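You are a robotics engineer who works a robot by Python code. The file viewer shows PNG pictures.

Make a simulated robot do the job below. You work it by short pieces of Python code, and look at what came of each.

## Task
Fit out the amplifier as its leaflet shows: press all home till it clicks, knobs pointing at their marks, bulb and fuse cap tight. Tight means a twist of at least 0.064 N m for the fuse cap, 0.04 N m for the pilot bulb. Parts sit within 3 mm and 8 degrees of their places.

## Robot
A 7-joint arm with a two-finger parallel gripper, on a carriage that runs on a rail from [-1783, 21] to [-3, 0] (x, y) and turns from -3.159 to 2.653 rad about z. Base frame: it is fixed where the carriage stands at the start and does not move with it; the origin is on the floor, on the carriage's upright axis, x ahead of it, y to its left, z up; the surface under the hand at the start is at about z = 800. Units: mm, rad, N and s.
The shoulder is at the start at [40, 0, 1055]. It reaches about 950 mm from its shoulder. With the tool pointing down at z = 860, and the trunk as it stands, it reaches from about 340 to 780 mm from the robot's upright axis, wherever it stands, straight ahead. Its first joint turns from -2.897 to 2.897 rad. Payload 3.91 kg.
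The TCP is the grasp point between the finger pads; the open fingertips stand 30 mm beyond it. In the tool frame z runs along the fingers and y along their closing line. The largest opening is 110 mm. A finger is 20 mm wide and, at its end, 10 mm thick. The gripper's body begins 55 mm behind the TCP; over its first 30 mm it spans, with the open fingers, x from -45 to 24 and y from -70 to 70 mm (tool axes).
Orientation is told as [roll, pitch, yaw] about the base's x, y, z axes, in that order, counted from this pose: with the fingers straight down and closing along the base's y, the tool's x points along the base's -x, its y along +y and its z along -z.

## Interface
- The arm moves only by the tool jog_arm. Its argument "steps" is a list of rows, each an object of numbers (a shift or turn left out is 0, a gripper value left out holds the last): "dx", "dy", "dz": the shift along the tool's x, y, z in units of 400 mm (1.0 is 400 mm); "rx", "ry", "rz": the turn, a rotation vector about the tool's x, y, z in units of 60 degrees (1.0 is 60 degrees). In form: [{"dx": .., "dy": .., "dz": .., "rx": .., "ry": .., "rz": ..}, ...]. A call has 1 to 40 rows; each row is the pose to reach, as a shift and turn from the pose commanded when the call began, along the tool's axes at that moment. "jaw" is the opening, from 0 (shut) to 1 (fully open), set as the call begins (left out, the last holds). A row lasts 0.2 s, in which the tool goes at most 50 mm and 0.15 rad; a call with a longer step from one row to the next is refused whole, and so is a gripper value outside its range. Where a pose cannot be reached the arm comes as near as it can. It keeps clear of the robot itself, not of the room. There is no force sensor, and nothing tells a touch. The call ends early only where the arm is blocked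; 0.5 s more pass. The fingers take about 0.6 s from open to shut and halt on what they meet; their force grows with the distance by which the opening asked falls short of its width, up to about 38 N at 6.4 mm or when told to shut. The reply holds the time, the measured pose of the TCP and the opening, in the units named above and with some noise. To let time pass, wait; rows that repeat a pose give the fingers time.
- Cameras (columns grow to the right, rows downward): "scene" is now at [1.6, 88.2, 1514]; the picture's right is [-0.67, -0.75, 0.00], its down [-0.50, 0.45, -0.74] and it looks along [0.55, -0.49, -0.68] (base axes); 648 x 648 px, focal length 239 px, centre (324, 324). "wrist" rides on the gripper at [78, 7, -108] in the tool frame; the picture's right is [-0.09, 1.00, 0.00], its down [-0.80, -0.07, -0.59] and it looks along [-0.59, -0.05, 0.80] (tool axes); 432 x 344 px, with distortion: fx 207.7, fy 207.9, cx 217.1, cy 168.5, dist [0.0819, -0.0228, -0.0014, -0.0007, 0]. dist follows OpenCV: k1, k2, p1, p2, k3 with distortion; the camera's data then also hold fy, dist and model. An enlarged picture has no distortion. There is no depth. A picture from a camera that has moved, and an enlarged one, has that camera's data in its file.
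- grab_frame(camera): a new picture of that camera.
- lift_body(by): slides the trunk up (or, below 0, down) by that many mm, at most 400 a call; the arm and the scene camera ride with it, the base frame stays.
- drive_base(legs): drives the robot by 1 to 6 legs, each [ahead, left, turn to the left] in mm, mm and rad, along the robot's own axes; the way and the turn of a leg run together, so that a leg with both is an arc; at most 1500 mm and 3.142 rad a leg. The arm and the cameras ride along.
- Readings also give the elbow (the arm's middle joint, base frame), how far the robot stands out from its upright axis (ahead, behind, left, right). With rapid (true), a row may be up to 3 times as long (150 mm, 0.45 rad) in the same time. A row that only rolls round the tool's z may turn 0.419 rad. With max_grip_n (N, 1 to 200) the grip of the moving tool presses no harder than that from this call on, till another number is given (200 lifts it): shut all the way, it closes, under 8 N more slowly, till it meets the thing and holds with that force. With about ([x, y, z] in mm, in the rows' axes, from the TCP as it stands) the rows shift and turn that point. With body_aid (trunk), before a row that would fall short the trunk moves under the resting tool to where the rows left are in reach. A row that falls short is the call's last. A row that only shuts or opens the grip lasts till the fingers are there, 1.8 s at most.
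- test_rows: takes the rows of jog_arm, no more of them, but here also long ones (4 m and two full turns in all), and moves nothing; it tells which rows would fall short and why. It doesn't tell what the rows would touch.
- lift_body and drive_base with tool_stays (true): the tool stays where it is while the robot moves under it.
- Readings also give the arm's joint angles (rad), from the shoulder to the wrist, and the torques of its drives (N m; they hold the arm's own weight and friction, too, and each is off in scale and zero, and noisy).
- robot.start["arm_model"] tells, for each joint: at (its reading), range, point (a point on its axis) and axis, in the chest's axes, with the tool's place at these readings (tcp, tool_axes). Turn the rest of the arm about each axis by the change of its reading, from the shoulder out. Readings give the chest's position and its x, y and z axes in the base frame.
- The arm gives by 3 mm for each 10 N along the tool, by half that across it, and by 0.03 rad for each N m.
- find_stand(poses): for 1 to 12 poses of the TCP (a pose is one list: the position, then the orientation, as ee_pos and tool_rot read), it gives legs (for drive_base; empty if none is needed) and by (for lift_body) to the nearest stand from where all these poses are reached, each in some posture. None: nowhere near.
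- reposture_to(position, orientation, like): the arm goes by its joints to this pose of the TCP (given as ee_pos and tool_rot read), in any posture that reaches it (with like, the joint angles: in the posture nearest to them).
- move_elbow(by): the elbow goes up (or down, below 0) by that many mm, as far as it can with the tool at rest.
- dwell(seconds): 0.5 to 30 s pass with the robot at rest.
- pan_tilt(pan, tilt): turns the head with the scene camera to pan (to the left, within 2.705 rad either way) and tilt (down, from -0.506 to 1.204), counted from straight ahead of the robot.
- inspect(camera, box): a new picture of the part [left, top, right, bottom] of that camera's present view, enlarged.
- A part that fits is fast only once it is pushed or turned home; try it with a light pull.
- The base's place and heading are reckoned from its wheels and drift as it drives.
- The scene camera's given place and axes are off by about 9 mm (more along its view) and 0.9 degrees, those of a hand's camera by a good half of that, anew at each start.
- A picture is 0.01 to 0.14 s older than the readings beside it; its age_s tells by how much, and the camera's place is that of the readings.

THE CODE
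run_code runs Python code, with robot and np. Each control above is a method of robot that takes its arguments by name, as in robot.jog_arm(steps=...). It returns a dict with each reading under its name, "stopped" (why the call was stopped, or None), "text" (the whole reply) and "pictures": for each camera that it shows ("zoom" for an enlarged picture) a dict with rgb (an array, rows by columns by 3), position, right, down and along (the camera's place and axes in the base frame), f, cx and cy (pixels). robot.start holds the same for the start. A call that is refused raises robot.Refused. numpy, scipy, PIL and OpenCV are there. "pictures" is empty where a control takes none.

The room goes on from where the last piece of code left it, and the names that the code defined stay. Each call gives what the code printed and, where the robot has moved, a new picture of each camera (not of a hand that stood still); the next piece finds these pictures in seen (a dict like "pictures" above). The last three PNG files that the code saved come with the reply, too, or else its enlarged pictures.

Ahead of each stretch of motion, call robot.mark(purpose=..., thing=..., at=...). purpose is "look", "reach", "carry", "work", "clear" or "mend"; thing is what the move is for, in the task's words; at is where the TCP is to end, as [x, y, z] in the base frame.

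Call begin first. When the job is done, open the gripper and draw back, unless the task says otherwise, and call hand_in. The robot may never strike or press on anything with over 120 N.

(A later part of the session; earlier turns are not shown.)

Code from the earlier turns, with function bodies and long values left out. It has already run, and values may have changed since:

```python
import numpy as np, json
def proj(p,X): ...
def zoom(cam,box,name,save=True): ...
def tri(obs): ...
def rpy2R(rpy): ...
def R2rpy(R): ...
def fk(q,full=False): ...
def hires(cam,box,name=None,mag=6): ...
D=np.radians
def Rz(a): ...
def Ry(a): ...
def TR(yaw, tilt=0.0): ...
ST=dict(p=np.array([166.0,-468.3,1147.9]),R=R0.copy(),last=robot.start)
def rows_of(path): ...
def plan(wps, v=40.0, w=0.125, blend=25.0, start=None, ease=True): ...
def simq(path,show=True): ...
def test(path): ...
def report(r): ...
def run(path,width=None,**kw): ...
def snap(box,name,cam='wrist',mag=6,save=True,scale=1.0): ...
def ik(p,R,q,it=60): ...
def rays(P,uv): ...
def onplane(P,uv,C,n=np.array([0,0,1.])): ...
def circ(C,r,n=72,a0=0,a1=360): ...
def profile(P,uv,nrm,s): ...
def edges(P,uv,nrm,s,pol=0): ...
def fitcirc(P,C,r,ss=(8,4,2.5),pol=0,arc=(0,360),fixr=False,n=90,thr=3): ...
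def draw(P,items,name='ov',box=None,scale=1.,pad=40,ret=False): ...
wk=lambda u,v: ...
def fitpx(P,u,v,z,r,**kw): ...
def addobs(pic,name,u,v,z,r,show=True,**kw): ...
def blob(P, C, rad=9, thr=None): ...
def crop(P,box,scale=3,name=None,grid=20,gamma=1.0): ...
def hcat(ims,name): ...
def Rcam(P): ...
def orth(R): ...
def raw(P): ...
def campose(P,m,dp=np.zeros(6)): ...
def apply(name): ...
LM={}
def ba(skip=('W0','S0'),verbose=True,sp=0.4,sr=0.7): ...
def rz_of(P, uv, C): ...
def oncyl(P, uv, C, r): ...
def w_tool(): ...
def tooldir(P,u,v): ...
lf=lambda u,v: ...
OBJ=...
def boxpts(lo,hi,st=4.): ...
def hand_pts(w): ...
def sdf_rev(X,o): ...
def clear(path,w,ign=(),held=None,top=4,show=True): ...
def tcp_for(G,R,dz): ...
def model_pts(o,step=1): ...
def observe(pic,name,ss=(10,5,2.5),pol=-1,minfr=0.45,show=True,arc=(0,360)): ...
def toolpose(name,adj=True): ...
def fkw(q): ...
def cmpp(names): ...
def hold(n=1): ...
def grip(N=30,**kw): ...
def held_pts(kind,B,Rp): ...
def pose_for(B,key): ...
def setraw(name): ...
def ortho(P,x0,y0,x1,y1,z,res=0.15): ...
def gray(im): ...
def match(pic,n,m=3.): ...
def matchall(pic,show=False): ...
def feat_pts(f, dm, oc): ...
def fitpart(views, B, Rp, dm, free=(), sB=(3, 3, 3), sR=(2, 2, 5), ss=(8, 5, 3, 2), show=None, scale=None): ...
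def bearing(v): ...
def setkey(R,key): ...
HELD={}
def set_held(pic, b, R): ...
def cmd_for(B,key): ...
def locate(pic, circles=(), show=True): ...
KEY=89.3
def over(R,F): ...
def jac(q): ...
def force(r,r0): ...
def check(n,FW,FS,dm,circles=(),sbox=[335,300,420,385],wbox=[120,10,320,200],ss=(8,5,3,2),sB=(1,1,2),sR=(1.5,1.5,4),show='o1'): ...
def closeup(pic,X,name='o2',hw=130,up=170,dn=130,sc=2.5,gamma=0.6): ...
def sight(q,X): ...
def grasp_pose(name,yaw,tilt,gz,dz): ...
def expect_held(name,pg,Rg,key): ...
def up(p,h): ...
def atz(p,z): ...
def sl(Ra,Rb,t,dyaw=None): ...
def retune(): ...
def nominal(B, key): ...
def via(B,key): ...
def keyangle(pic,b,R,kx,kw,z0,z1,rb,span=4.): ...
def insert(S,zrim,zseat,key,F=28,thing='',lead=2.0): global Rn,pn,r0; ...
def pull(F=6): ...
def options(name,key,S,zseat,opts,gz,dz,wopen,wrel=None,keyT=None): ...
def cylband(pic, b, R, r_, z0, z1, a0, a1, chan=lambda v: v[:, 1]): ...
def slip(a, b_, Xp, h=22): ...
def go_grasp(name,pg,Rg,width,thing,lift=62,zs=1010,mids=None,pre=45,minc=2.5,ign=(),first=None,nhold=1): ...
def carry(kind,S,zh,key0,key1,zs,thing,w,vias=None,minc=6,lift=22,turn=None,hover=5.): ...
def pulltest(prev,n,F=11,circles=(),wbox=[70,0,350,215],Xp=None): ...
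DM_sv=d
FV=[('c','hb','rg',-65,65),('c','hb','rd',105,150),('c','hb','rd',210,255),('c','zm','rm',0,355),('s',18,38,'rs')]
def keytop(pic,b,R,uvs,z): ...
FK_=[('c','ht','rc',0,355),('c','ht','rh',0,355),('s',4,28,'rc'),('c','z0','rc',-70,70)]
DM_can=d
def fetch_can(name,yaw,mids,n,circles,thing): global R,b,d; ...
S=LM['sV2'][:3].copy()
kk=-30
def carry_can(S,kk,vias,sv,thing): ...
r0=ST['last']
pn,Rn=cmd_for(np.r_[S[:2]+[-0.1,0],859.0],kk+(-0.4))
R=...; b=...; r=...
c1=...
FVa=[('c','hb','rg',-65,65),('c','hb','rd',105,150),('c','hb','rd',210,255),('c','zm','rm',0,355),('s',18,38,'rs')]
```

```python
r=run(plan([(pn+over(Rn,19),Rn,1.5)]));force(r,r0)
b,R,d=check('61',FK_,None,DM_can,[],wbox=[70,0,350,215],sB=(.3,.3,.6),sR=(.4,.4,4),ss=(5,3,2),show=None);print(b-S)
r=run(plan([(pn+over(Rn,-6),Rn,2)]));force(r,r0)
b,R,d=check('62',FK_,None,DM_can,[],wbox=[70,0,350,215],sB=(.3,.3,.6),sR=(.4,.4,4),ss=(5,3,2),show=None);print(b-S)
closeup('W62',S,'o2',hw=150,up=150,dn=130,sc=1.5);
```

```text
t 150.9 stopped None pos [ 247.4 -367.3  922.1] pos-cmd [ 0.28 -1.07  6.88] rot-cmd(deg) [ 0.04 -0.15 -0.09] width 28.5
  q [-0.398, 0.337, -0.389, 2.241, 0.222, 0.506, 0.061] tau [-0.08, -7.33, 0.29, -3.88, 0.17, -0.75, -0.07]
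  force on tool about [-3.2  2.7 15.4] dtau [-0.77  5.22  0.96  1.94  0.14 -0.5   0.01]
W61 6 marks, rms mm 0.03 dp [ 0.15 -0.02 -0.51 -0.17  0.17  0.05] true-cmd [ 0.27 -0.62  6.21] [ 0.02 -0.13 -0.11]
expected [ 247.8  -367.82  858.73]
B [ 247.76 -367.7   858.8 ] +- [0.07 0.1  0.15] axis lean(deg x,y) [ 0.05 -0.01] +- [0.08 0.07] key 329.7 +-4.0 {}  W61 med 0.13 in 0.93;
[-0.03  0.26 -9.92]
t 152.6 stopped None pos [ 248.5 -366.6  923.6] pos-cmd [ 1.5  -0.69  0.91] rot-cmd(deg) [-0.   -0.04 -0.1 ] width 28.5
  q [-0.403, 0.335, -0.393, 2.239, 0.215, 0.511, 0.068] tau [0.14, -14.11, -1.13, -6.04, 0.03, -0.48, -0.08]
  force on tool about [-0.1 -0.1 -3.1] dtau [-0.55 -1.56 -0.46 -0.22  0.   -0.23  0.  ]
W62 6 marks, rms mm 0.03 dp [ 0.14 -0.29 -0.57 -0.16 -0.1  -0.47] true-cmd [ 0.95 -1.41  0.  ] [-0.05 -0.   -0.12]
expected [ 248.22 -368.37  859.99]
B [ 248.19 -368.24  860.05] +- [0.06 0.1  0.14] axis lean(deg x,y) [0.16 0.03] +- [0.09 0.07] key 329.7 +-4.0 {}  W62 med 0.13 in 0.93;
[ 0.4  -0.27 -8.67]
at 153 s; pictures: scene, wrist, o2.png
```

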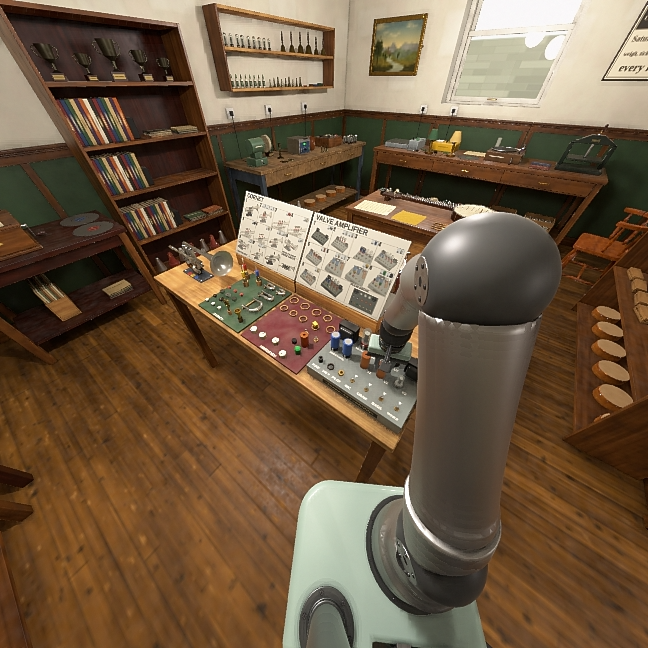

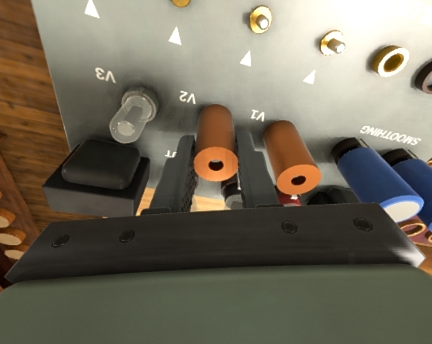

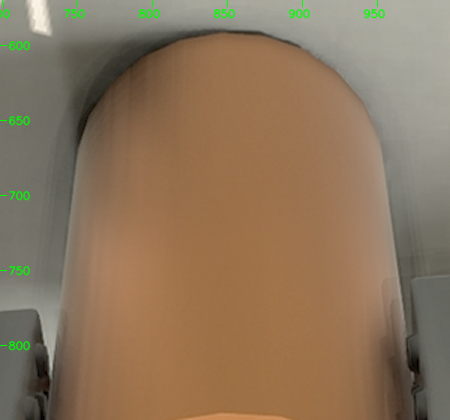

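```python
kk2=kk-22
pa,Ra=cmd_for(np.r_[S[:2],926],kk);pb,Rb=cmd_for(np.r_[S[:2],945],kk-11);pt,Rt=cmd_for(np.r_[S[:2],921],kk2)
robot.mark(purpose='mend',thing='second screening can',at=pt.tolist())
path=plan([(pa,Ra,16),(pb,Rb,12),(pt,Rt,10)]);clear(path,30,ign=['sv2','can2',('held','amp')],held=held_pts('can',HELD['B'],HELD['R']),top=3)
r=run(path)
b,R,d=check('63',FK_,None,DM_can,[],wbox=[70,0,350,215],sB=(.3,.3,.6),sR=(.4,.4,4),ss=(5,3,2),show=None);print(b-S)
bb,RR,_=fitpart({'W63':FVa[:3]},np.r_[S[:2],858.65],np.eye(3),DM_sv,sB=(1,1,.1),sR=(.1,.1,4),ss=(5,3,2));print(bb-S)
closeup('W63',S+[0,0,40],'o2',hw=200,up=260,dn=200,sc=1.5);
```

```text
clear [((16.6, 0), ('fingers', 'can1')), ((23.4, 0.5), ('fingers', 'sv1')), ((23.5, 0), ('fingers', 'sv3'))]
t 155.1 stopped None pos [ 247.6 -365.4  982. ] pos-cmd [-0.3   0.49 -0.9 ] rot-cmd(deg) [-0.19 -0.09  0.2 ] width 28.5
  q [-0.529, 0.216, -0.499, 2.185, 0.077, 0.688, 0.574] tau [-0.44, -11.32, -1.13, -7.23, -0.04, -0.13, -0.02]
W63 9 marks, rms mm 0.04 dp [ 0.15 -0.2   0.08  0.32  0.64  1.93] true-cmd [ 0.08 -0.26  0.22] [-0.17 -0.04  0.28]
expected [ 247.92 -367.35  920.42]
B [ 247.93 -367.27  920.4 ] +- [0.06 0.1  0.15] axis lean(deg x,y) [0.11 0.07] +- [0.08 0.07] key 308.5 +-4.0 {}  W63 med 0.15 in 0.95;
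[ 0.14  0.7  51.68]
B [ 247.85 -368.26  858.65] +- [0.08 0.09 0.1 ] axis lean(deg x,y) [0. 0.] +- [0.1 0.1] key 0.0 +-4.0 {}  W63 med 0.19 in 0.77;
[  0.06  -0.29 -10.07]
at 155 s; pictures: scene, wrist, o2.png
```

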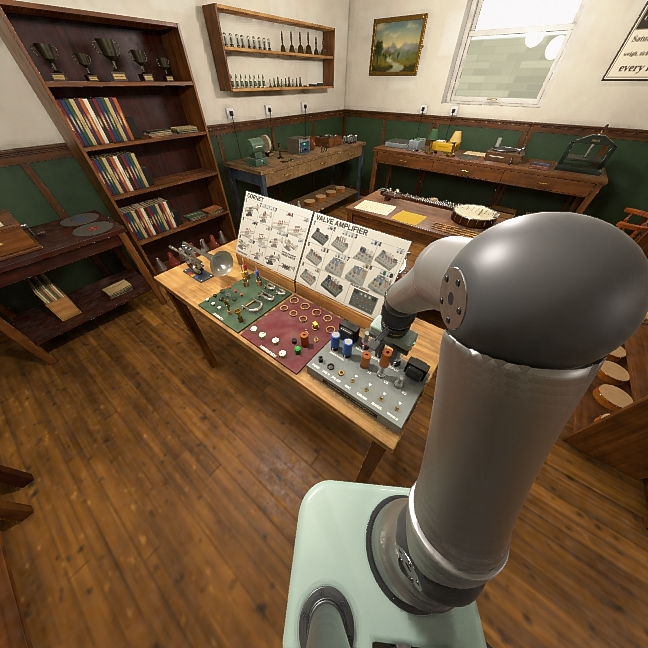

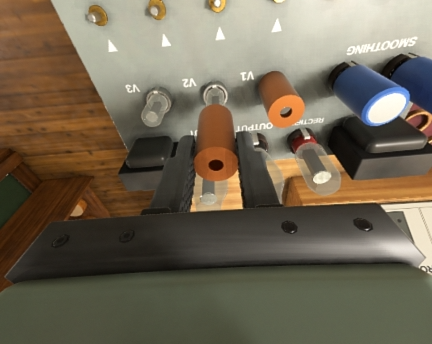

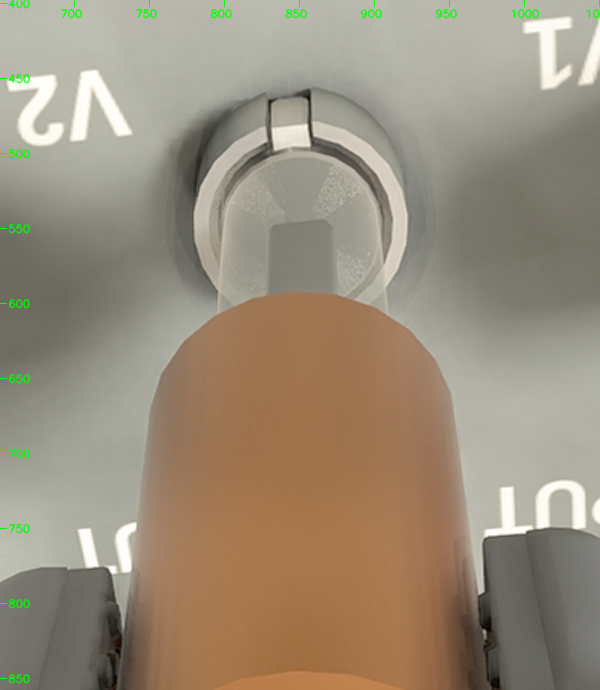

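```python
set_held('W63',b,R);kk=308.5
pt,Rt=cmd_for(S+[0,0,4],kk);robot.mark(purpose='carry',thing='second screening can',at=pt.tolist())
r=run(plan([(up(pt,44),Rt,4),(pt,Rt,10)]))
b,R,d=check('64',FK_,None,DM_can,[],wbox=[70,0,350,215],sB=(.2,.2,.2),sR=(.4,.4,4),ss=(5,3,2),show=None);print(b-S)
set_held('W64',b,R);r0=ST['last']
pn,Rn=cmd_for(np.r_[S[:2],859.0],kk)
robot.mark(purpose='work',thing='second screening can',at=pn.tolist())
r=run(plan([(up(pn,12),Rn,1.5),(pn,Rn,3)]));force(r,r0)
b,R,d=check('65',FK_,None,DM_can,[],wbox=[70,0,350,215],sB=(.3,.3,.6),sR=(.4,.4,4),ss=(5,3,2),show=None);print(b-S)
closeup('W65',S,'o2',hw=150,up=150,dn=130,sc=1.5);
```

```text
t 157.0 stopped None pos [ 247.  -368.   936.3] pos-cmd [-0.64 -1.34  1.08] rot-cmd(deg) [-0.25  0.14  0.17] width 28.5
  q [-0.478, 0.316, -0.456, 2.224, 0.155, 0.559, 0.504] tau [0.32, -13.18, -1.02, -6.12, 0.0, -0.19, -0.05]
W64 7 marks, rms mm 0.03 dp [ 0.55  0.17  0.43 -0.13 -0.62 -1.06] true-cmd [ 0.08 -0.63  1.08] [-0.27  0.11  0.15]
expected [ 247.62 -368.45  873.58]
B [ 247.61 -368.41  873.62] +- [0.06 0.08 0.12] axis lean(deg x,y) [0.16 0.1 ] +- [0.08 0.07] key 308.4 +-4.0 {}  W64 med 0.16 in 0.94;
[-0.18 -0.44  4.9 ]
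t 158.9 stopped None pos [ 247.4 -367.5  922.2] pos-cmd [-0.23 -1.18  1.6 ] rot-cmd(deg) [-0.13 -0.05  0.01] width 28.5
  q [-0.449, 0.347, -0.431, 2.232, 0.194, 0.52, 0.469] tau [0.26, -11.45, -0.87, -5.01, -0.07, -0.25, -0.02]
  force on tool about [-0.1  0.5  5. ] dtau [-0.06  1.73  0.15  1.11 -0.07 -0.06  0.03]
W65 6 marks, rms mm 0.03 dp [ 0.47 -0.01 -0.13 -0.09 -0.44 -0.17] true-cmd [ 0.5  -1.07  1.03] [-0.11 -0.15  0.01]
expected [ 248.49 -368.22  858.95]
B [ 248.51 -368.17  859.01] +- [0.06 0.1  0.15] axis lean(deg x,y) [-0.27 -0.16] +- [0.09 0.07] key 308.4 +-4.0 {}  W65 med 0.21 in 0.92;
[ 0.72 -0.2  -9.71]
at 159 s; pictures: scene, wrist, o2.png
```

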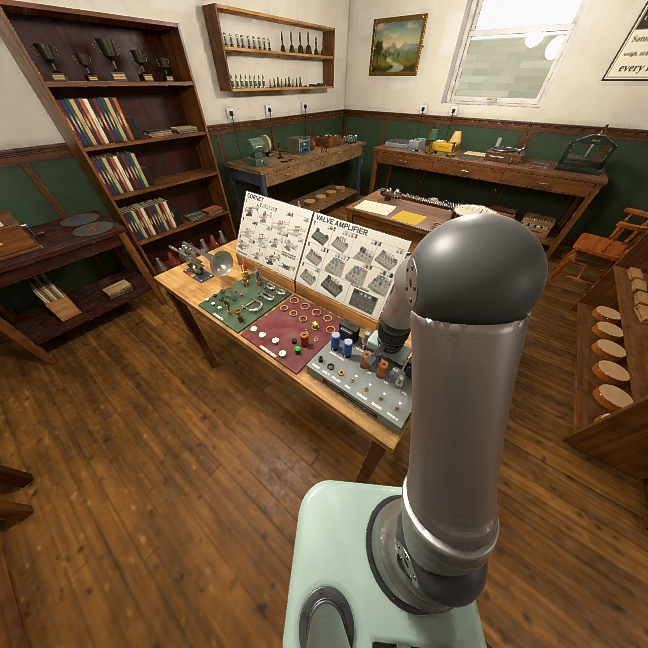

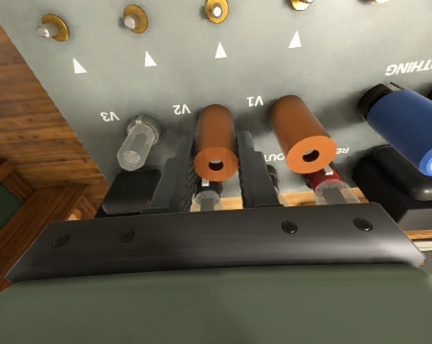

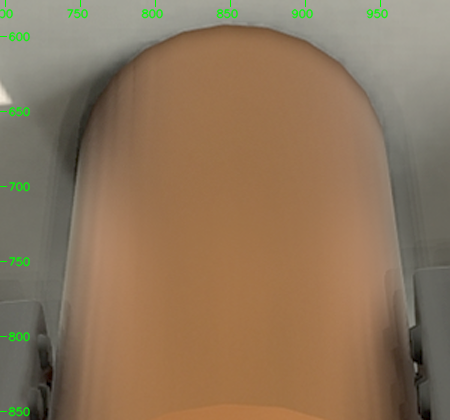

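```python
pn=pn+[-0.8,0.25,0]
r=run(plan([(up(pn,0.3),Rn,1.0)]),width=0,max_grip_n=200);force(r,r0)
b,R,d=check('66',FK_,None,DM_can,[],wbox=[70,0,350,215],sB=(.3,.3,.6),sR=(.4,.4,4),ss=(5,3,2),show=None);print(b-S)
closeup('W66',S,'o2',hw=150,up=150,dn=130,sc=1.5);
```

```text
t 159.6 stopped None pos [ 246.5 -366.4  921.3] pos-cmd [-0.33 -0.33  0.4 ] rot-cmd(deg) [-0.25 -0.16  0.02] width 27.9
  q [-0.447, 0.344, -0.429, 2.236, 0.194, 0.517, 0.468] tau [0.25, -12.0, -1.73, -4.93, -0.23, -0.03, 0.02]
  force on tool about [ 1.5 -0.1  2.6] dtau [-0.07  1.18 -0.71  1.19 -0.23  0.16  0.07]
W66 6 marks, rms mm 0.02 dp [ 0.3  -0.46 -0.33 -0.29 -0.28 -0.02] true-cmd [ 0.37 -0.98  0.75] [-0.22 -0.24  0.05]
expected [ 247.66 -368.01  858.97]
B [ 247.68 -367.95  859.05] +- [0.06 0.1  0.15] axis lean(deg x,y) [-0.36 -0.04] +- [0.09 0.07] key 308.4 +-4.0 {}  W66 med 0.21 in 0.94;
[-0.1   0.01 -9.67]
at 160 s; pictures: scene, wrist, o2.png
```

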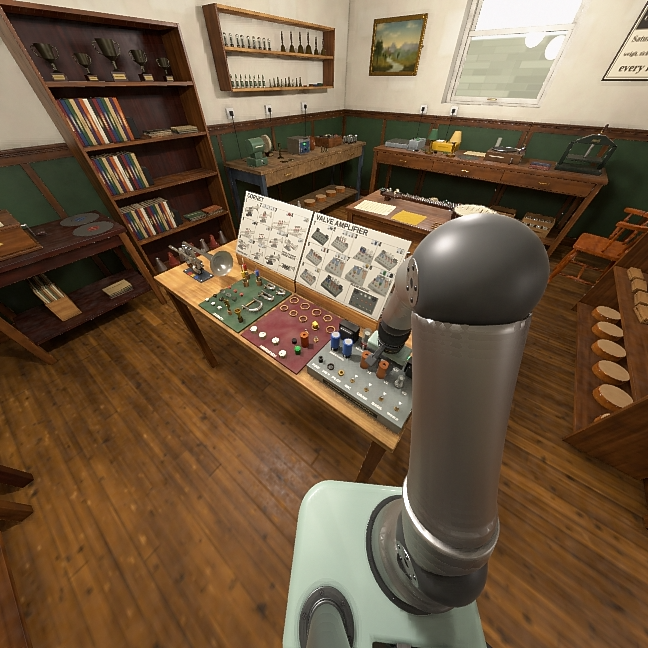

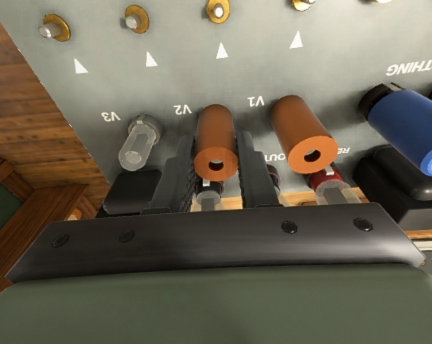

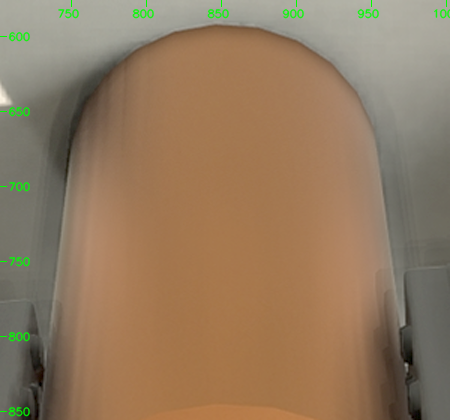

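```python
r=run(plan([(pn+over(Rn,46),Rn,2.5)])+hold(0));force(r,r0)
b,R,d=check('67',FK_,None,DM_can,[],wbox=[70,0,350,215],sB=(.3,.3,.6),sR=(.4,.4,4),ss=(5,3,2),show=None);print(b-S)
pw,Rw=toolpose('W67');sl_=(b-(pw+Rw@HELD['B']))[2];print('slipped',sl_)
r=run(plan([(pn+over(Rn,-6)-[0,0,max(sl_,0)],Rn,3)]));force(r,r0)
b,R,d=check('68',FK_,None,DM_can,[],wbox=[70,0,350,215],sB=(.3,.3,.6),sR=(.4,.4,4),ss=(5,3,2),show=None);print(b-S)
closeup('W68',S,'o2',hw=150,up=150,dn=130,sc=1.5);
```

```text
t 161.4 stopped None pos [ 246.7 -366.5  921.1] pos-cmd [-0.16  0.19 14.24] rot-cmd(deg) [-0.53 -0.09 -0.21] width 28.2
  q [-0.449, 0.351, -0.431, 2.232, 0.194, 0.513, 0.471] tau [0.05, 1.86, 0.46, 1.72, 0.13, -0.62, -0.05]
  force on tool about [-2.6  5.1 42.3] dtau [-0.27 15.04  1.48  7.84  0.13 -0.43  0.  ]
W67 6 marks, rms mm 0.04 dp [ 0.21  0.45  0.22  0.07 -0.23  0.46] true-cmd [ 0.52 -0.48 14.53] [-0.43 -0.14 -0.07]
expected [ 247.73 -368.35  858.71]
B [ 247.62 -368.16  858.79] +- [0.06 0.1  0.15] axis lean(deg x,y) [-0.13 -0.02] +- [0.09 0.07] key 308.3 +-4.0 {}  W67 med 0.19 in 0.93;
[-0.17 -0.2  -9.93]
slipped 0.07970096251176528
t 163.1 stopped None pos [ 246.2 -366.   921.4] pos-cmd [-0.63 -0.01 -0.91] rot-cmd(deg) [-0.19 -0.16  0.08] width 28.2
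  q [-0.447, 0.342, -0.429, 2.238, 0.192, 0.517, 0.471] tau [0.51, -12.79, -0.86, -5.58, -0.01, 0.13, -0.1]
  force on tool about [ 0.7 -1.1  0.3] dtau [ 0.19  0.39  0.16  0.54 -0.01  0.32 -0.05]
W68 6 marks, rms mm 0.03 dp [ 0.35 -0.38 -0.65 -0.27 -0.13  0.3 ] true-cmd [ 0.06 -0.79 -0.73] [-0.21 -0.21  0.05]
expected [ 247.32 -367.72  858.9 ]
B [ 247.2  -367.47  859.01] +- [0.07 0.11 0.15] axis lean(deg x,y) [-0.18 -0.32] +- [0.09 0.07] key 308.6 +-4.0 {}  W68 med 0.20 in 0.93;
[-0.59  0.5  -9.7 ]
at 163 s; pictures: scene, wrist, o2.png
```

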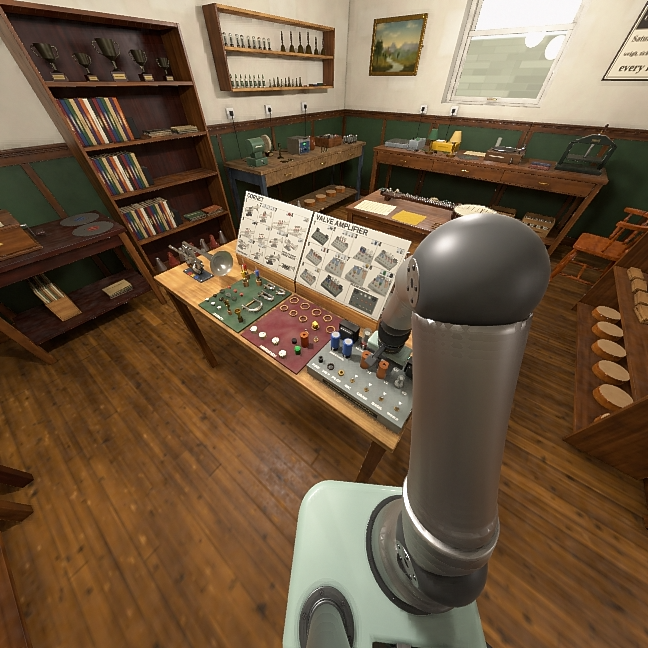

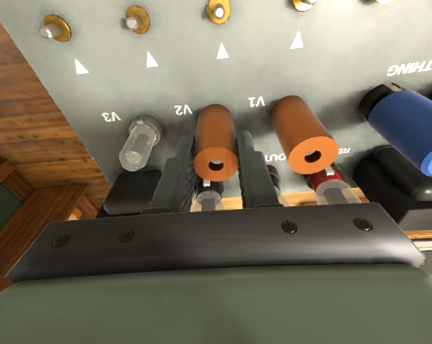

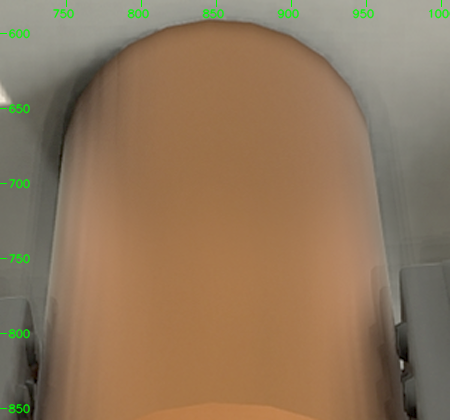

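```python
set_held('W68',b,R);SV2=S.copy();S=LM['sV3'][:3].copy();kk=bearing(R[:,0])
p0,Rc=ST['p'].copy(),ST['R'].copy();OFF=np.array([0.6,-0.9,0.3]);kk=kk+8
pt,Rt=nominal(np.r_[S[:2],921],kk)
path=plan([(up(p0,66),Rc,18),(atz((p0+pt)/2,pt[2]+16),Rt,25),(up(pt,10),Rt,25),(pt,Rt,10)]);clear(path,30,ign=['sv2','can2',('held','amp')],held=held_pts('can',HELD['B'],HELD['R']),top=3)
print([(p+OFF+R_@HELD['B']-SV2).round(1) for p,R_ in path[:7]])
robot.mark(purpose='mend',thing='second screening can',at=pt.tolist())
r=run(path);OBJ.pop('can2',None)
b,R,d=check('69',FK_,None,DM_can,[],wbox=[70,0,350,215],sB=(.3,.3,.6),sR=(.4,.4,4),ss=(5,3,2),show=None);print(b-S)
set_held('W69',b,R)
pt,Rt=cmd_for(S+[0,0,4],kk)
r=run(plan([(up(pt,44),Rt,4),(pt,Rt,12)]))
b,R,d=check('70',FK_,None,DM_can,[],wbox=[70,0,350,215],sB=(.2,.2,.2),sR=(.4,.4,4),ss=(5,3,2),show=None);print(b-S)
closeup('W70',S,'o2',hw=150,up=150,dn=130,sc=1.5);
```

```text
clear [((12.4, 9), ('held', 'sv3')), ((18.2, 0), ('fingers', 'can1')), ((24.6, 0), ('fingers', 'sv3'))]
[array([-0.3,  0.6, -4.7]), array([-0.3,  0.6,  6.5]), array([-0.3,  0.6, 22.8]), array([-0.3,  0.6, 39.3]), array([-5.5,  0.6, 53.7]), array([-20.1,   0.5,  63.2]), array([-41.2,   0.6,  64.8])]
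t 165.4 stopped None pos [ 186.4 -365.   983. ] pos-cmd [-0.5   0.31 -0.26] rot-cmd(deg) [-0.06 -0.06  0.05] width 28.2
  q [-0.407, 0.127, -0.508, 2.292, 0.059, 0.644, 0.305] tau [0.1, -9.53, -0.34, -6.61, 0.01, -0.24, -0.03]
W69 9 marks, rms mm 0.03 dp [ 0.41 -0.61  1.05 -0.34 -0.44 -0.85] true-cmd [0.15 0.1  0.74] [-0.   -0.05  0.04]
expected [ 187.35 -366.21  921.44]
B [ 187.33 -366.21  921.44] +- [0.06 0.1  0.15] axis lean(deg x,y) [-0.02 -0.01] +- [0.08 0.07] key 316.6 +-4.0 {}  W69 med 0.16 in 0.93;
[-0.42  1.   52.73]
t 167.3 stopped None pos [ 187.7 -367.   935. ] pos-cmd [ 0.37 -0.7   0.47] rot-cmd(deg) [-0.05 -0.02  0.09] width 28.2
  q [-0.391, 0.255, -0.51, 2.328, 0.204, 0.501, 0.171] tau [-0.08, -11.17, -0.83, -5.79, -0.06, -0.31, 0.03]
W70 8 marks, rms mm 0.05 dp [-0.44 -0.36  0.15  0.19  0.57 -1.21] true-cmd [-0.41 -1.23  0.42] [-0.02 -0.03  0.06]
expected [ 187.18 -368.56  872.38]
B [ 187.16 -368.53  872.4 ] +- [0.06 0.09 0.12] axis lean(deg x,y) [ 0.02 -0.01] +- [0.09 0.07] key 316.6 +-4.0 {}  W70 med 0.15 in 0.91;
[-0.59 -1.32  3.69]
at 167 s; pictures: scene, wrist, o2.png
```

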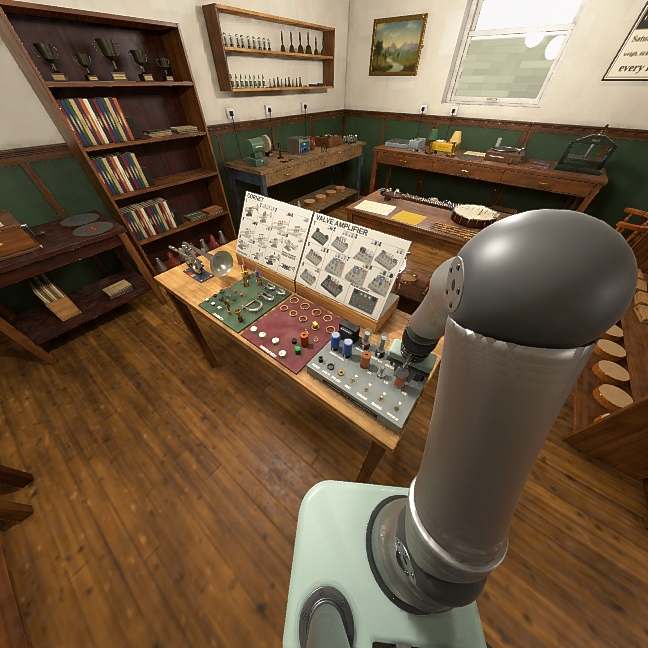

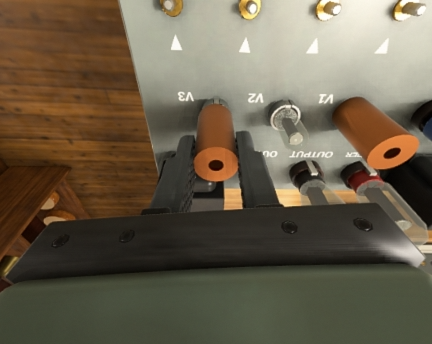

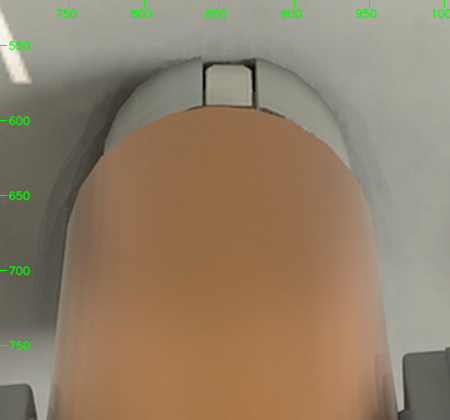

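```python
set_held('W70',b,R);r0=ST['last']
pn,Rn=cmd_for(np.r_[S[:2],859.0],kk)
robot.mark(purpose='work',thing='second screening can',at=pn.tolist())
r=run(plan([(up(pn,12),Rn,1.5),(pn,Rn,3)]));force(r,r0)
b,R,d=check('71',FK_,None,DM_can,[],wbox=[70,0,350,215],sB=(.3,.3,.6),sR=(.4,.4,4),ss=(5,3,2),show=None);print(b-S)
closeup('W71',S,'o2',hw=150,up=150,dn=130,sc=1.5);
```

```text
t 169.2 stopped None pos [ 187.6 -365.7  922.1] pos-cmd [-0.3  -0.73  0.97] rot-cmd(deg) [-0.05  0.06  0.09] width 28.2
  q [-0.372, 0.284, -0.489, 2.34, 0.234, 0.463, 0.15] tau [-0.88, -10.45, -0.21, -4.78, 0.24, -0.17, -0.03]
  force on tool about [-1.5 -1.1  2.8] dtau [-0.8   0.72  0.62  1.01  0.3   0.14 -0.06]
W71 8 marks, rms mm 0.04 dp [ 0.33 -0.03 -0.37  0.67  0.22 -0.08] true-cmd [-0.34 -1.15  0.54] [-0.02  0.05  0.03]
expected [ 187.73 -367.14  859.12]
B [ 187.75 -367.08  859.18] +- [0.06 0.11 0.15] axis lean(deg x,y) [ 0.06 -0.01] +- [0.09 0.07] key 316.5 +-4.0 {}  W71 med 0.19 in 0.93;
[-0.    0.13 -9.53]
at 169 s; pictures: scene, wrist, o2.png
```

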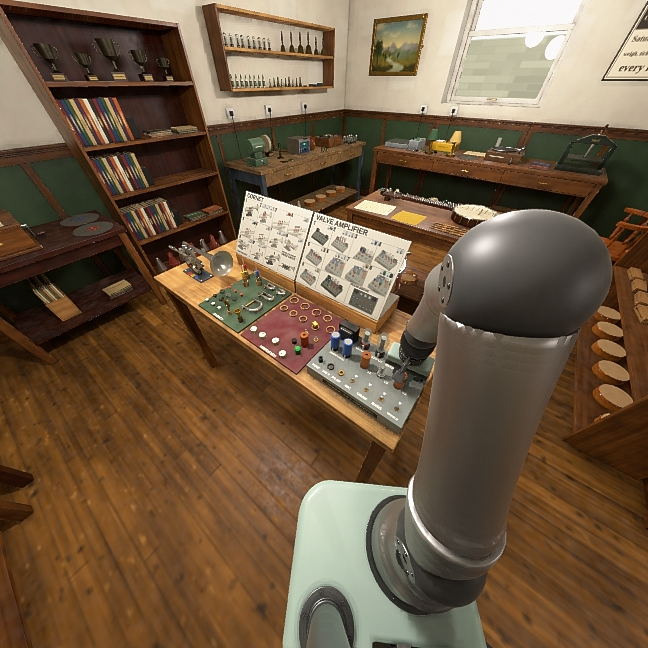

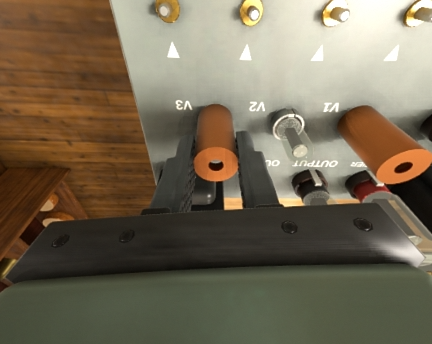

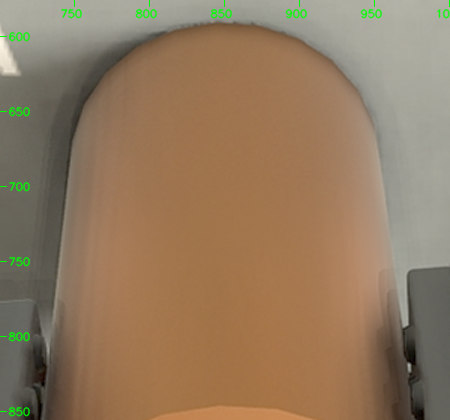

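```python
r=run(plan([(pn+over(Rn,23),Rn,2.5)]));force(r,r0)
b,R,d=check('72',FK_,None,DM_can,[],wbox=[70,0,350,215],sB=(.3,.3,.6),sR=(.4,.4,4),ss=(5,3,2),show=None);print(b-S)
r=run(plan([(pn+over(Rn,-9),Rn,3)]));force(r,r0)
b,R,d=check('73',FK_,None,DM_can,[],wbox=[70,0,350,215],sB=(.3,.3,.6),sR=(.4,.4,4),ss=(5,3,2),show=None);print(b-S)
closeup('W73',S,'o2',hw=150,up=150,dn=130,sc=1.5);
```

```text
t 170.3 stopped None pos [ 187.7 -365.8  922.1] pos-cmd [-0.27 -0.49  7.83] rot-cmd(deg) [-0.05  0.06  0.09] width 28.2
  q [-0.37, 0.288, -0.487, 2.337, 0.236, 0.464, 0.148] tau [-0.66, -5.23, 0.92, -2.76, 0.38, -0.71, 0.01]
  force on tool about [-3.8  2.7 20.4] dtau [-0.58  5.94  1.75  3.03  0.44 -0.4  -0.02]
W72 8 marks, rms mm 0.04 dp [ 0.14  0.34 -0.12  0.26  0.04 -0.46] true-cmd [-0.4  -0.82  7.4 ] [0.   0.06 0.02]
expected [ 187.72 -367.12  859.11]
B [ 187.73 -367.06  859.17] +- [0.06 0.11 0.15] axis lean(deg x,y) [ 0.07 -0.01] +- [0.09 0.07] key 316.5 +-4.0 {}  W72 med 0.16 in 0.93;
[-0.02  0.15 -9.54]
t 171.6 stopped None pos [ 187.7 -365.8  922.1] pos-cmd [-0.18 -0.96 -1.72] rot-cmd(deg) [-0.05  0.06  0.09] width 28.2
  q [-0.372, 0.283, -0.489, 2.34, 0.23, 0.466, 0.152] tau [-1.52, -13.96, -0.62, -7.94, 0.22, -0.28, 0.01]
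  force on tool about [-2.4 -1.4 -8.6] dtau [-1.44 -2.79  0.21 -2.15  0.28  0.03 -0.02]
W73 8 marks, rms mm 0.04 dp [ 0.52 -0.15 -0.51  0.47  0.14 -0.6 ] true-cmd [-0.29 -1.32 -2.16] [0.03 0.09 0.02]
expected [ 187.72 -367.12  859.1 ]
B [ 187.74 -367.08  859.16] +- [0.06 0.11 0.15] axis lean(deg x,y) [ 0.08 -0.03] +- [0.09 0.07] key 316.5 +-4.0 {}  W73 med 0.17 in 0.93;
[-0.01  0.13 -9.55]
at 172 s; pictures: scene, wrist, o2.png
```

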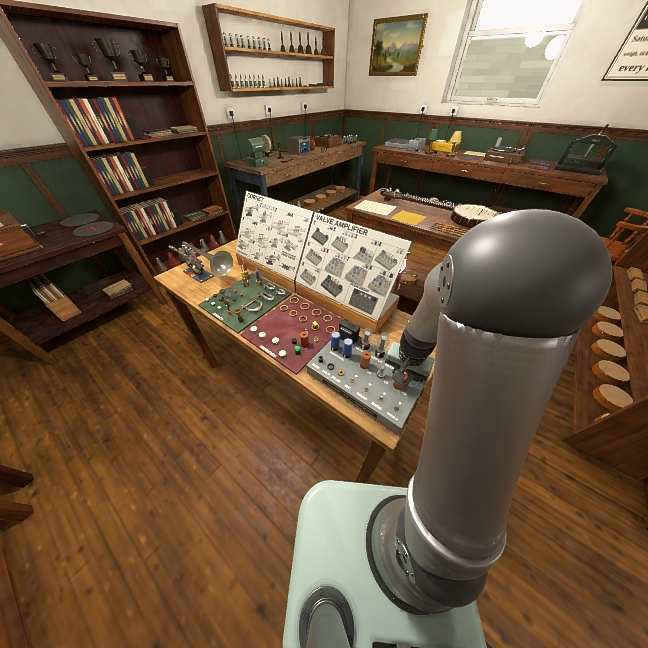

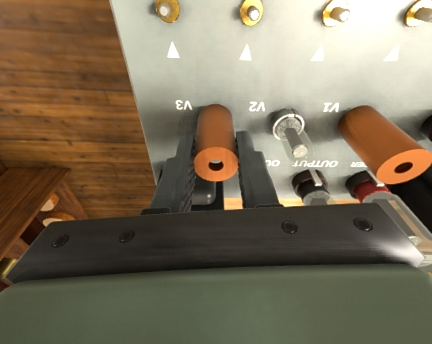

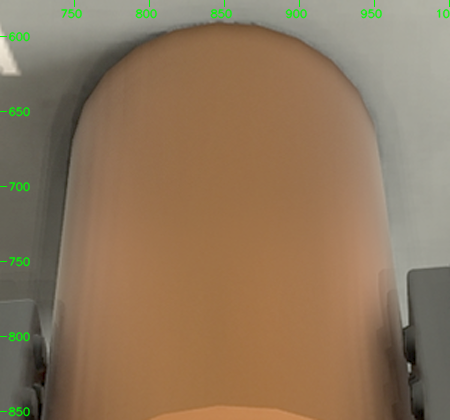

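```python
OBJ['can2']=('can',187.8,-367.1,859.2);OBJ['sv2']=('sv',247.85,-368.26,858.65);OFF=np.array([0.2,-0.9,0.6])
pg,Rg=grasp_pose('sv2',-84,3,37,20);p0,Rc=ST['p'].copy(),ST['R'].copy()
path=hold(1)+plan([(up(p0,42),Rc,22),(up(pg,48),Rg,25),(pg,Rg,18)]);c=clear(path,40,top=4);assert c[0][0][0]>4
robot.mark(purpose='mend',thing='small valve in V2',at=pg.tolist())
r=run(path,width=40);r0=r
snap([70,0,350,215],'W74',save=False);locate('W74')
b,R,d=fitpart({'W74':FV},OBJ['sv2'][1:4],Rz(D(KEY)),DM_sv,sB=(1,1,0.6),sR=(1,1,4),ss=(8,5,3,2))
pw,Rw=toolpose('W74');g=Rw.T@(b+[0,0,37]-pw);print('grasp point in tool',g,'rel socket',b-SV2)
hcat([closeup('W34',SV2,None,hw=120,up=130,dn=130,sc=2.6),closeup('W74',SV2,None,hw=120,up=130,dn=130,sc=2.6)],'o1')
```

```text
clear [((4.5, 2), ('fingers', 'can2')), ((9.8, 9), ('fingers', 'can1')), ((9.9, 0), ('fingers', 'sv3')), ((10.4, 9), ('fingers', 'sv2'))]
t 174.3 stopped None pos [ 248.4 -366.   916.2] pos-cmd [0.86 0.32 1.18] rot-cmd(deg) [-0.01 -0.29  0.13] width 40.2
  q [-0.433, 0.372, -0.431, 2.218, 0.253, 0.546, 0.267] tau [0.56, -13.8, -1.5, -5.55, -0.15, -0.21, -0.1]
W74 7 marks, rms mm 0.05 dp [ 0.9  -0.63 -0.75  0.12 -0.23  0.63] true-cmd [ 0.66 -0.79 -0.1 ] [-0.07 -0.24  0.14]
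B [ 247.79 -368.35  858.59] +- [0.1  0.18 0.36] axis lean(deg x,y) [0.07 0.04] +- [0.2  0.15] key 89.3 +-4.0 {}  W74 med 0.36 in 0.87;
grasp point in tool [-0.14 -0.62 19.37] rel socket [  0.    -0.38 -10.13]
at 174 s; pictures: scene, wrist, o1.png
```

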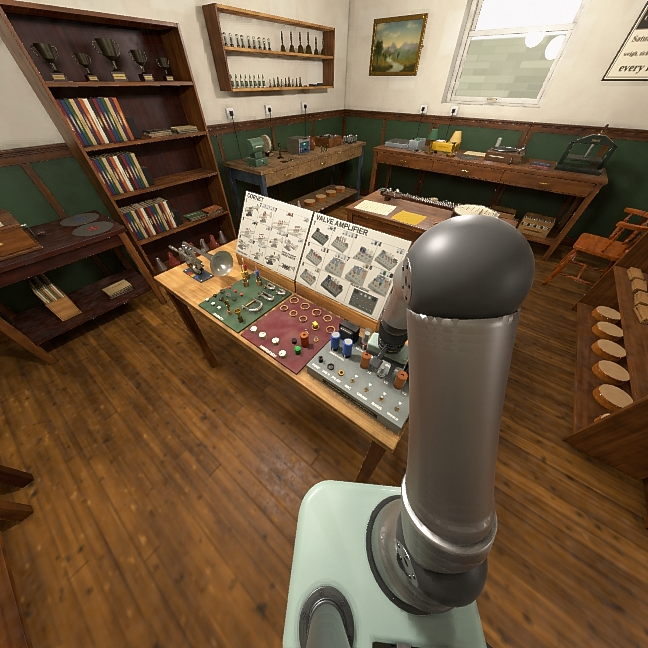

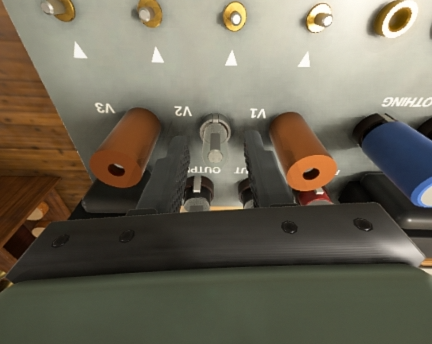

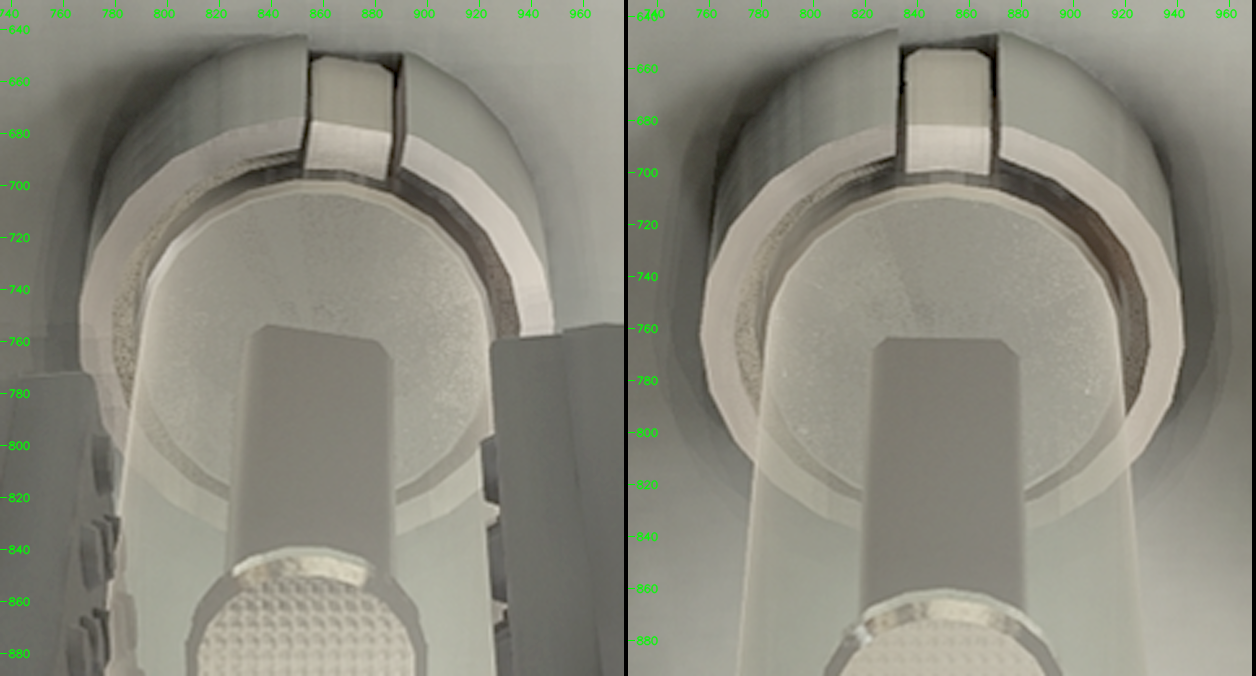

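```python
r=grip(20)
snap([70,0,350,215],'W75',save=False);locate('W75')
b1,R1,d=fitpart({'W75':FV},b,R,DM_sv,sB=(1,1,0.3),sR=(1,1,4),ss=(5,3,2));print(b1-SV2);set_held('W75',b1,R1)
pn,Rn=ST['p'].copy(),ST['R'].copy()
dz=pulltest('W75','76',9,[],Xp=[11,0,8.5])
b2,R2,d=fitpart({'W76':FV},b1+[0,0,dz],R1,DM_sv,sB=(1,1,0.3),sR=(1,1,4),ss=(5,3,2));print(b2-SV2)
closeup('W76',SV2,'o1',hw=120,up=130,dn=130,sc=2.2);
```

```text
t 175.8 stopped None pos [ 248.1 -366.   916.5] pos-cmd [0.56 0.32 1.48] rot-cmd(deg) [-0.01 -0.29  0.13] width 17.1
  q [-0.433, 0.37, -0.431, 2.218, 0.251, 0.546, 0.267] tau [0.28, -13.62, -1.29, -5.84, -0.02, -0.11, -0.05]
W75 6 marks, rms mm 0.03 dp [ 0.52 -0.43 -0.52 -0.3  -0.24  0.15] true-cmd [ 0.08 -0.72  0.62] [-0.13 -0.26  0.14]
B [ 248.16 -368.69  858.56] +- [0.1  0.18 0.25] axis lean(deg x,y) [-0.41  0.43] +- [0.19 0.16] key 89.3 +-4.0 {}  W75 med 0.50 in 0.78;
[  0.38  -0.73 -10.16]
t 176.5 stopped None pos [ 248.1 -366.   916.5] pos-cmd [ 0.57  0.25 -1.22] rot-cmd(deg) [-0.01 -0.29  0.13] width 17.1
  q [-0.433, 0.37, -0.431, 2.218, 0.251, 0.548, 0.267] tau [0.14, -14.15, -1.4, -6.46, -0.04, -0.14, -0.02]
  force on tool about [-0.9 -0.2 -1.6] dtau [-0.42 -0.35  0.1  -0.91  0.11  0.07  0.08]
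W76 6 marks, rms mm 0.03 dp [ 0.57 -0.6  -0.52 -0.4  -0.3   0.18] true-cmd [ 0.09 -0.83 -2.08] [-0.09 -0.24  0.14]
hand rose by [ 0.   -0.03 -0.01]
slip W75 W76 [0. 0.] ncc 1.00
B [ 248.24 -368.67  858.51] +- [0.1  0.18 0.25] axis lean(deg x,y) [-0.52  0.33] +- [0.19 0.16] key 89.3 +-4.0 {}  W76 med 0.50 in 0.79;
[  0.45  -0.71 -10.21]
at 177 s; pictures: scene, wrist, o1.png
```

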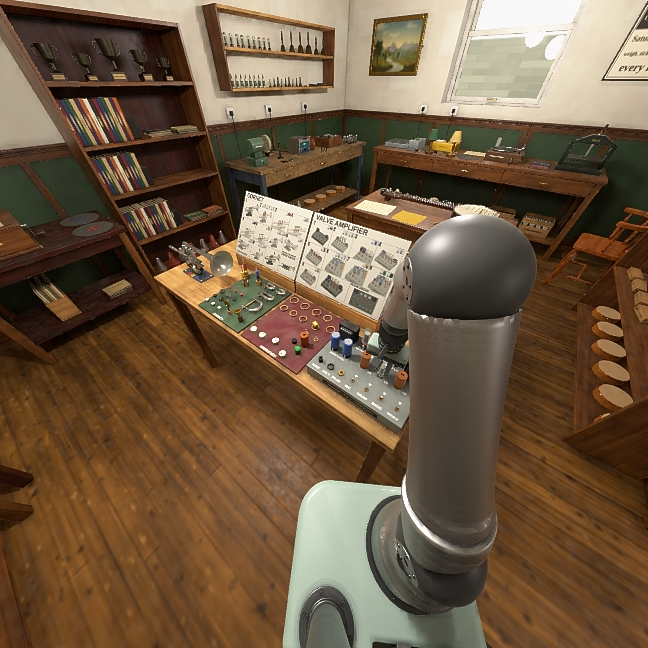

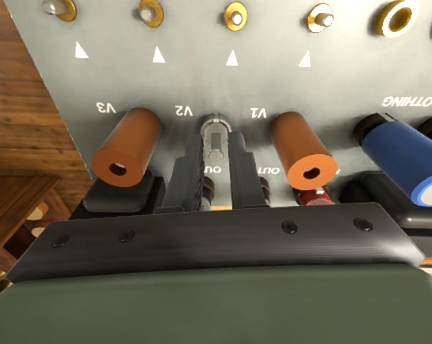

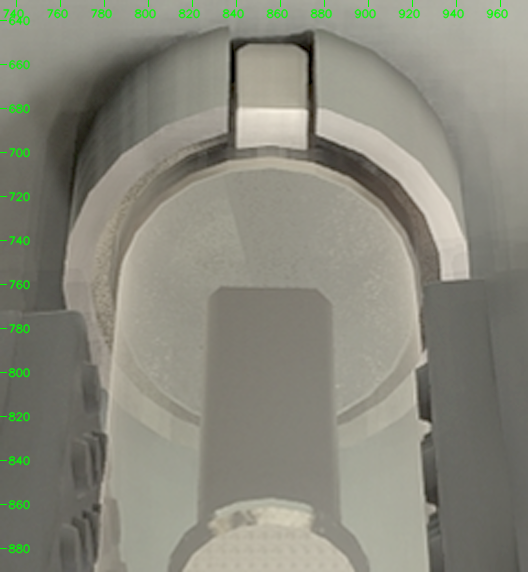

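```python
dz=pulltest('W75','77',13.5,[],Xp=[11,0,8.5])
closeup('W77',SV2,'o1',hw=120,up=130,dn=130,sc=2.2);
```

```text
t 177.2 stopped None pos [ 247.2 -366.8  916.5] pos-cmd [-0.33 -0.59 -2.57] rot-cmd(deg) [-0.01 -0.29  0.13] width 17.1
  q [-0.435, 0.37, -0.431, 2.218, 0.25, 0.55, 0.269] tau [0.18, -16.64, -1.78, -7.95, -0.06, -0.23, -0.06]
  force on tool about [-0.8 -0.2 -8.1] dtau [-0.38 -2.84 -0.28 -2.4   0.09 -0.02  0.04]
W77 6 marks, rms mm 0.04 dp [ 0.44 -0.27 -0.81 -0.2  -0.24 -0.24] true-cmd [ 0.11 -0.93 -3.39] [-0.02 -0.23  0.15]
hand rose by [ 0.02 -0.1   0.04]
slip W75 W77 [0. 0.] ncc 1.00
at 177 s; pictures: scene, wrist, o1.png
```

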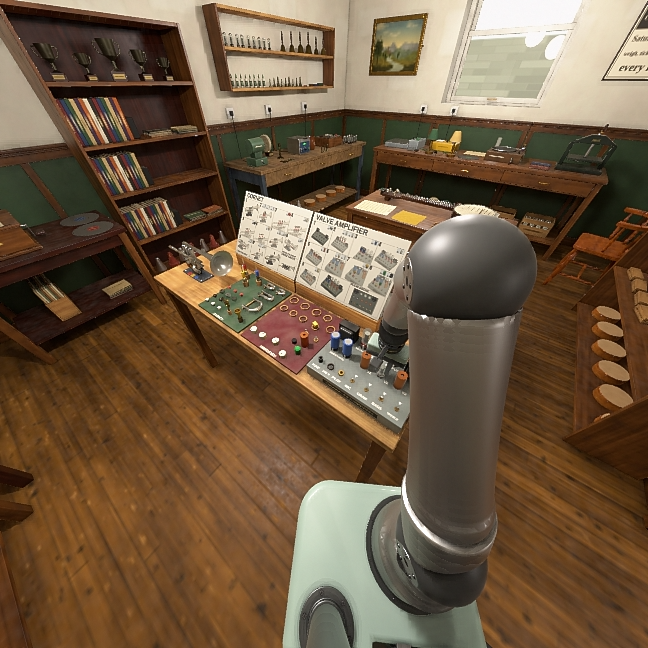

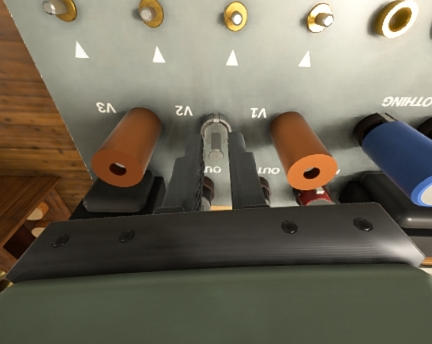

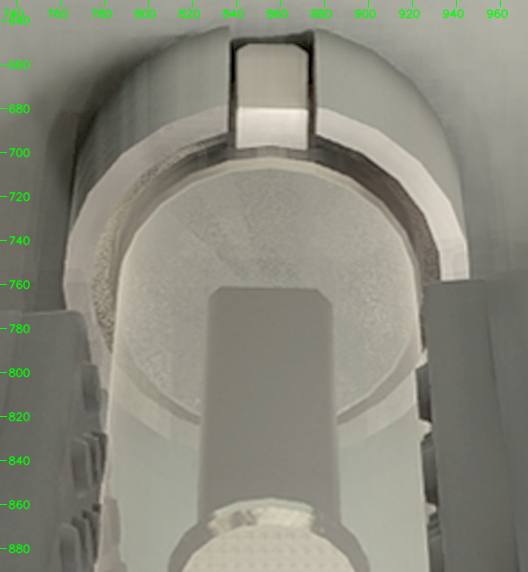

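```python
robot.mark(purpose='work',thing='small valve in V2',at=pn.tolist())
r=run(plan([(pn+over(Rn,36),Rn,3)]),width=0,max_grip_n=36);force(r,r0)
snap([70,0,350,215],'W78',save=False);locate('W78');print('hand moved',toolpose('W78')[0]-toolpose('W77')[0]);slip('W77','W78',[11,0,8.5])
hcat([closeup(k,SV2,None,hw=70,up=125,dn=-20,sc=5) for k in ['W77','W78']],'o1')
```

```text
t 178.7 stopped None pos [ 247.8 -365.9  916.4] pos-cmd [ 0.23  0.7  12.16] rot-cmd(deg) [ 0.01 -0.4   0.14] width 16.5
  q [-0.428, 0.377, -0.428, 2.215, 0.255, 0.546, 0.264] tau [0.64, -2.99, 0.4, -1.51, 0.23, -1.1, -0.09]
  force on tool about [-4.1  5.1 31.1] dtau [ 0.08 10.81  1.9   4.04  0.38 -0.89  0.01]
W78 7 marks, rms mm 0.04 dp [ 0.38  0.1   0.13  0.12  0.09 -0.06] true-cmd [ 0.02 -0.68 10.97] [-0.02 -0.29  0.11]
hand moved [-0.05 -0.13 -0.47]
slip W77 W78 [0. 0.] ncc 0.99
at 179 s; pictures: scene, wrist, o1.png
```

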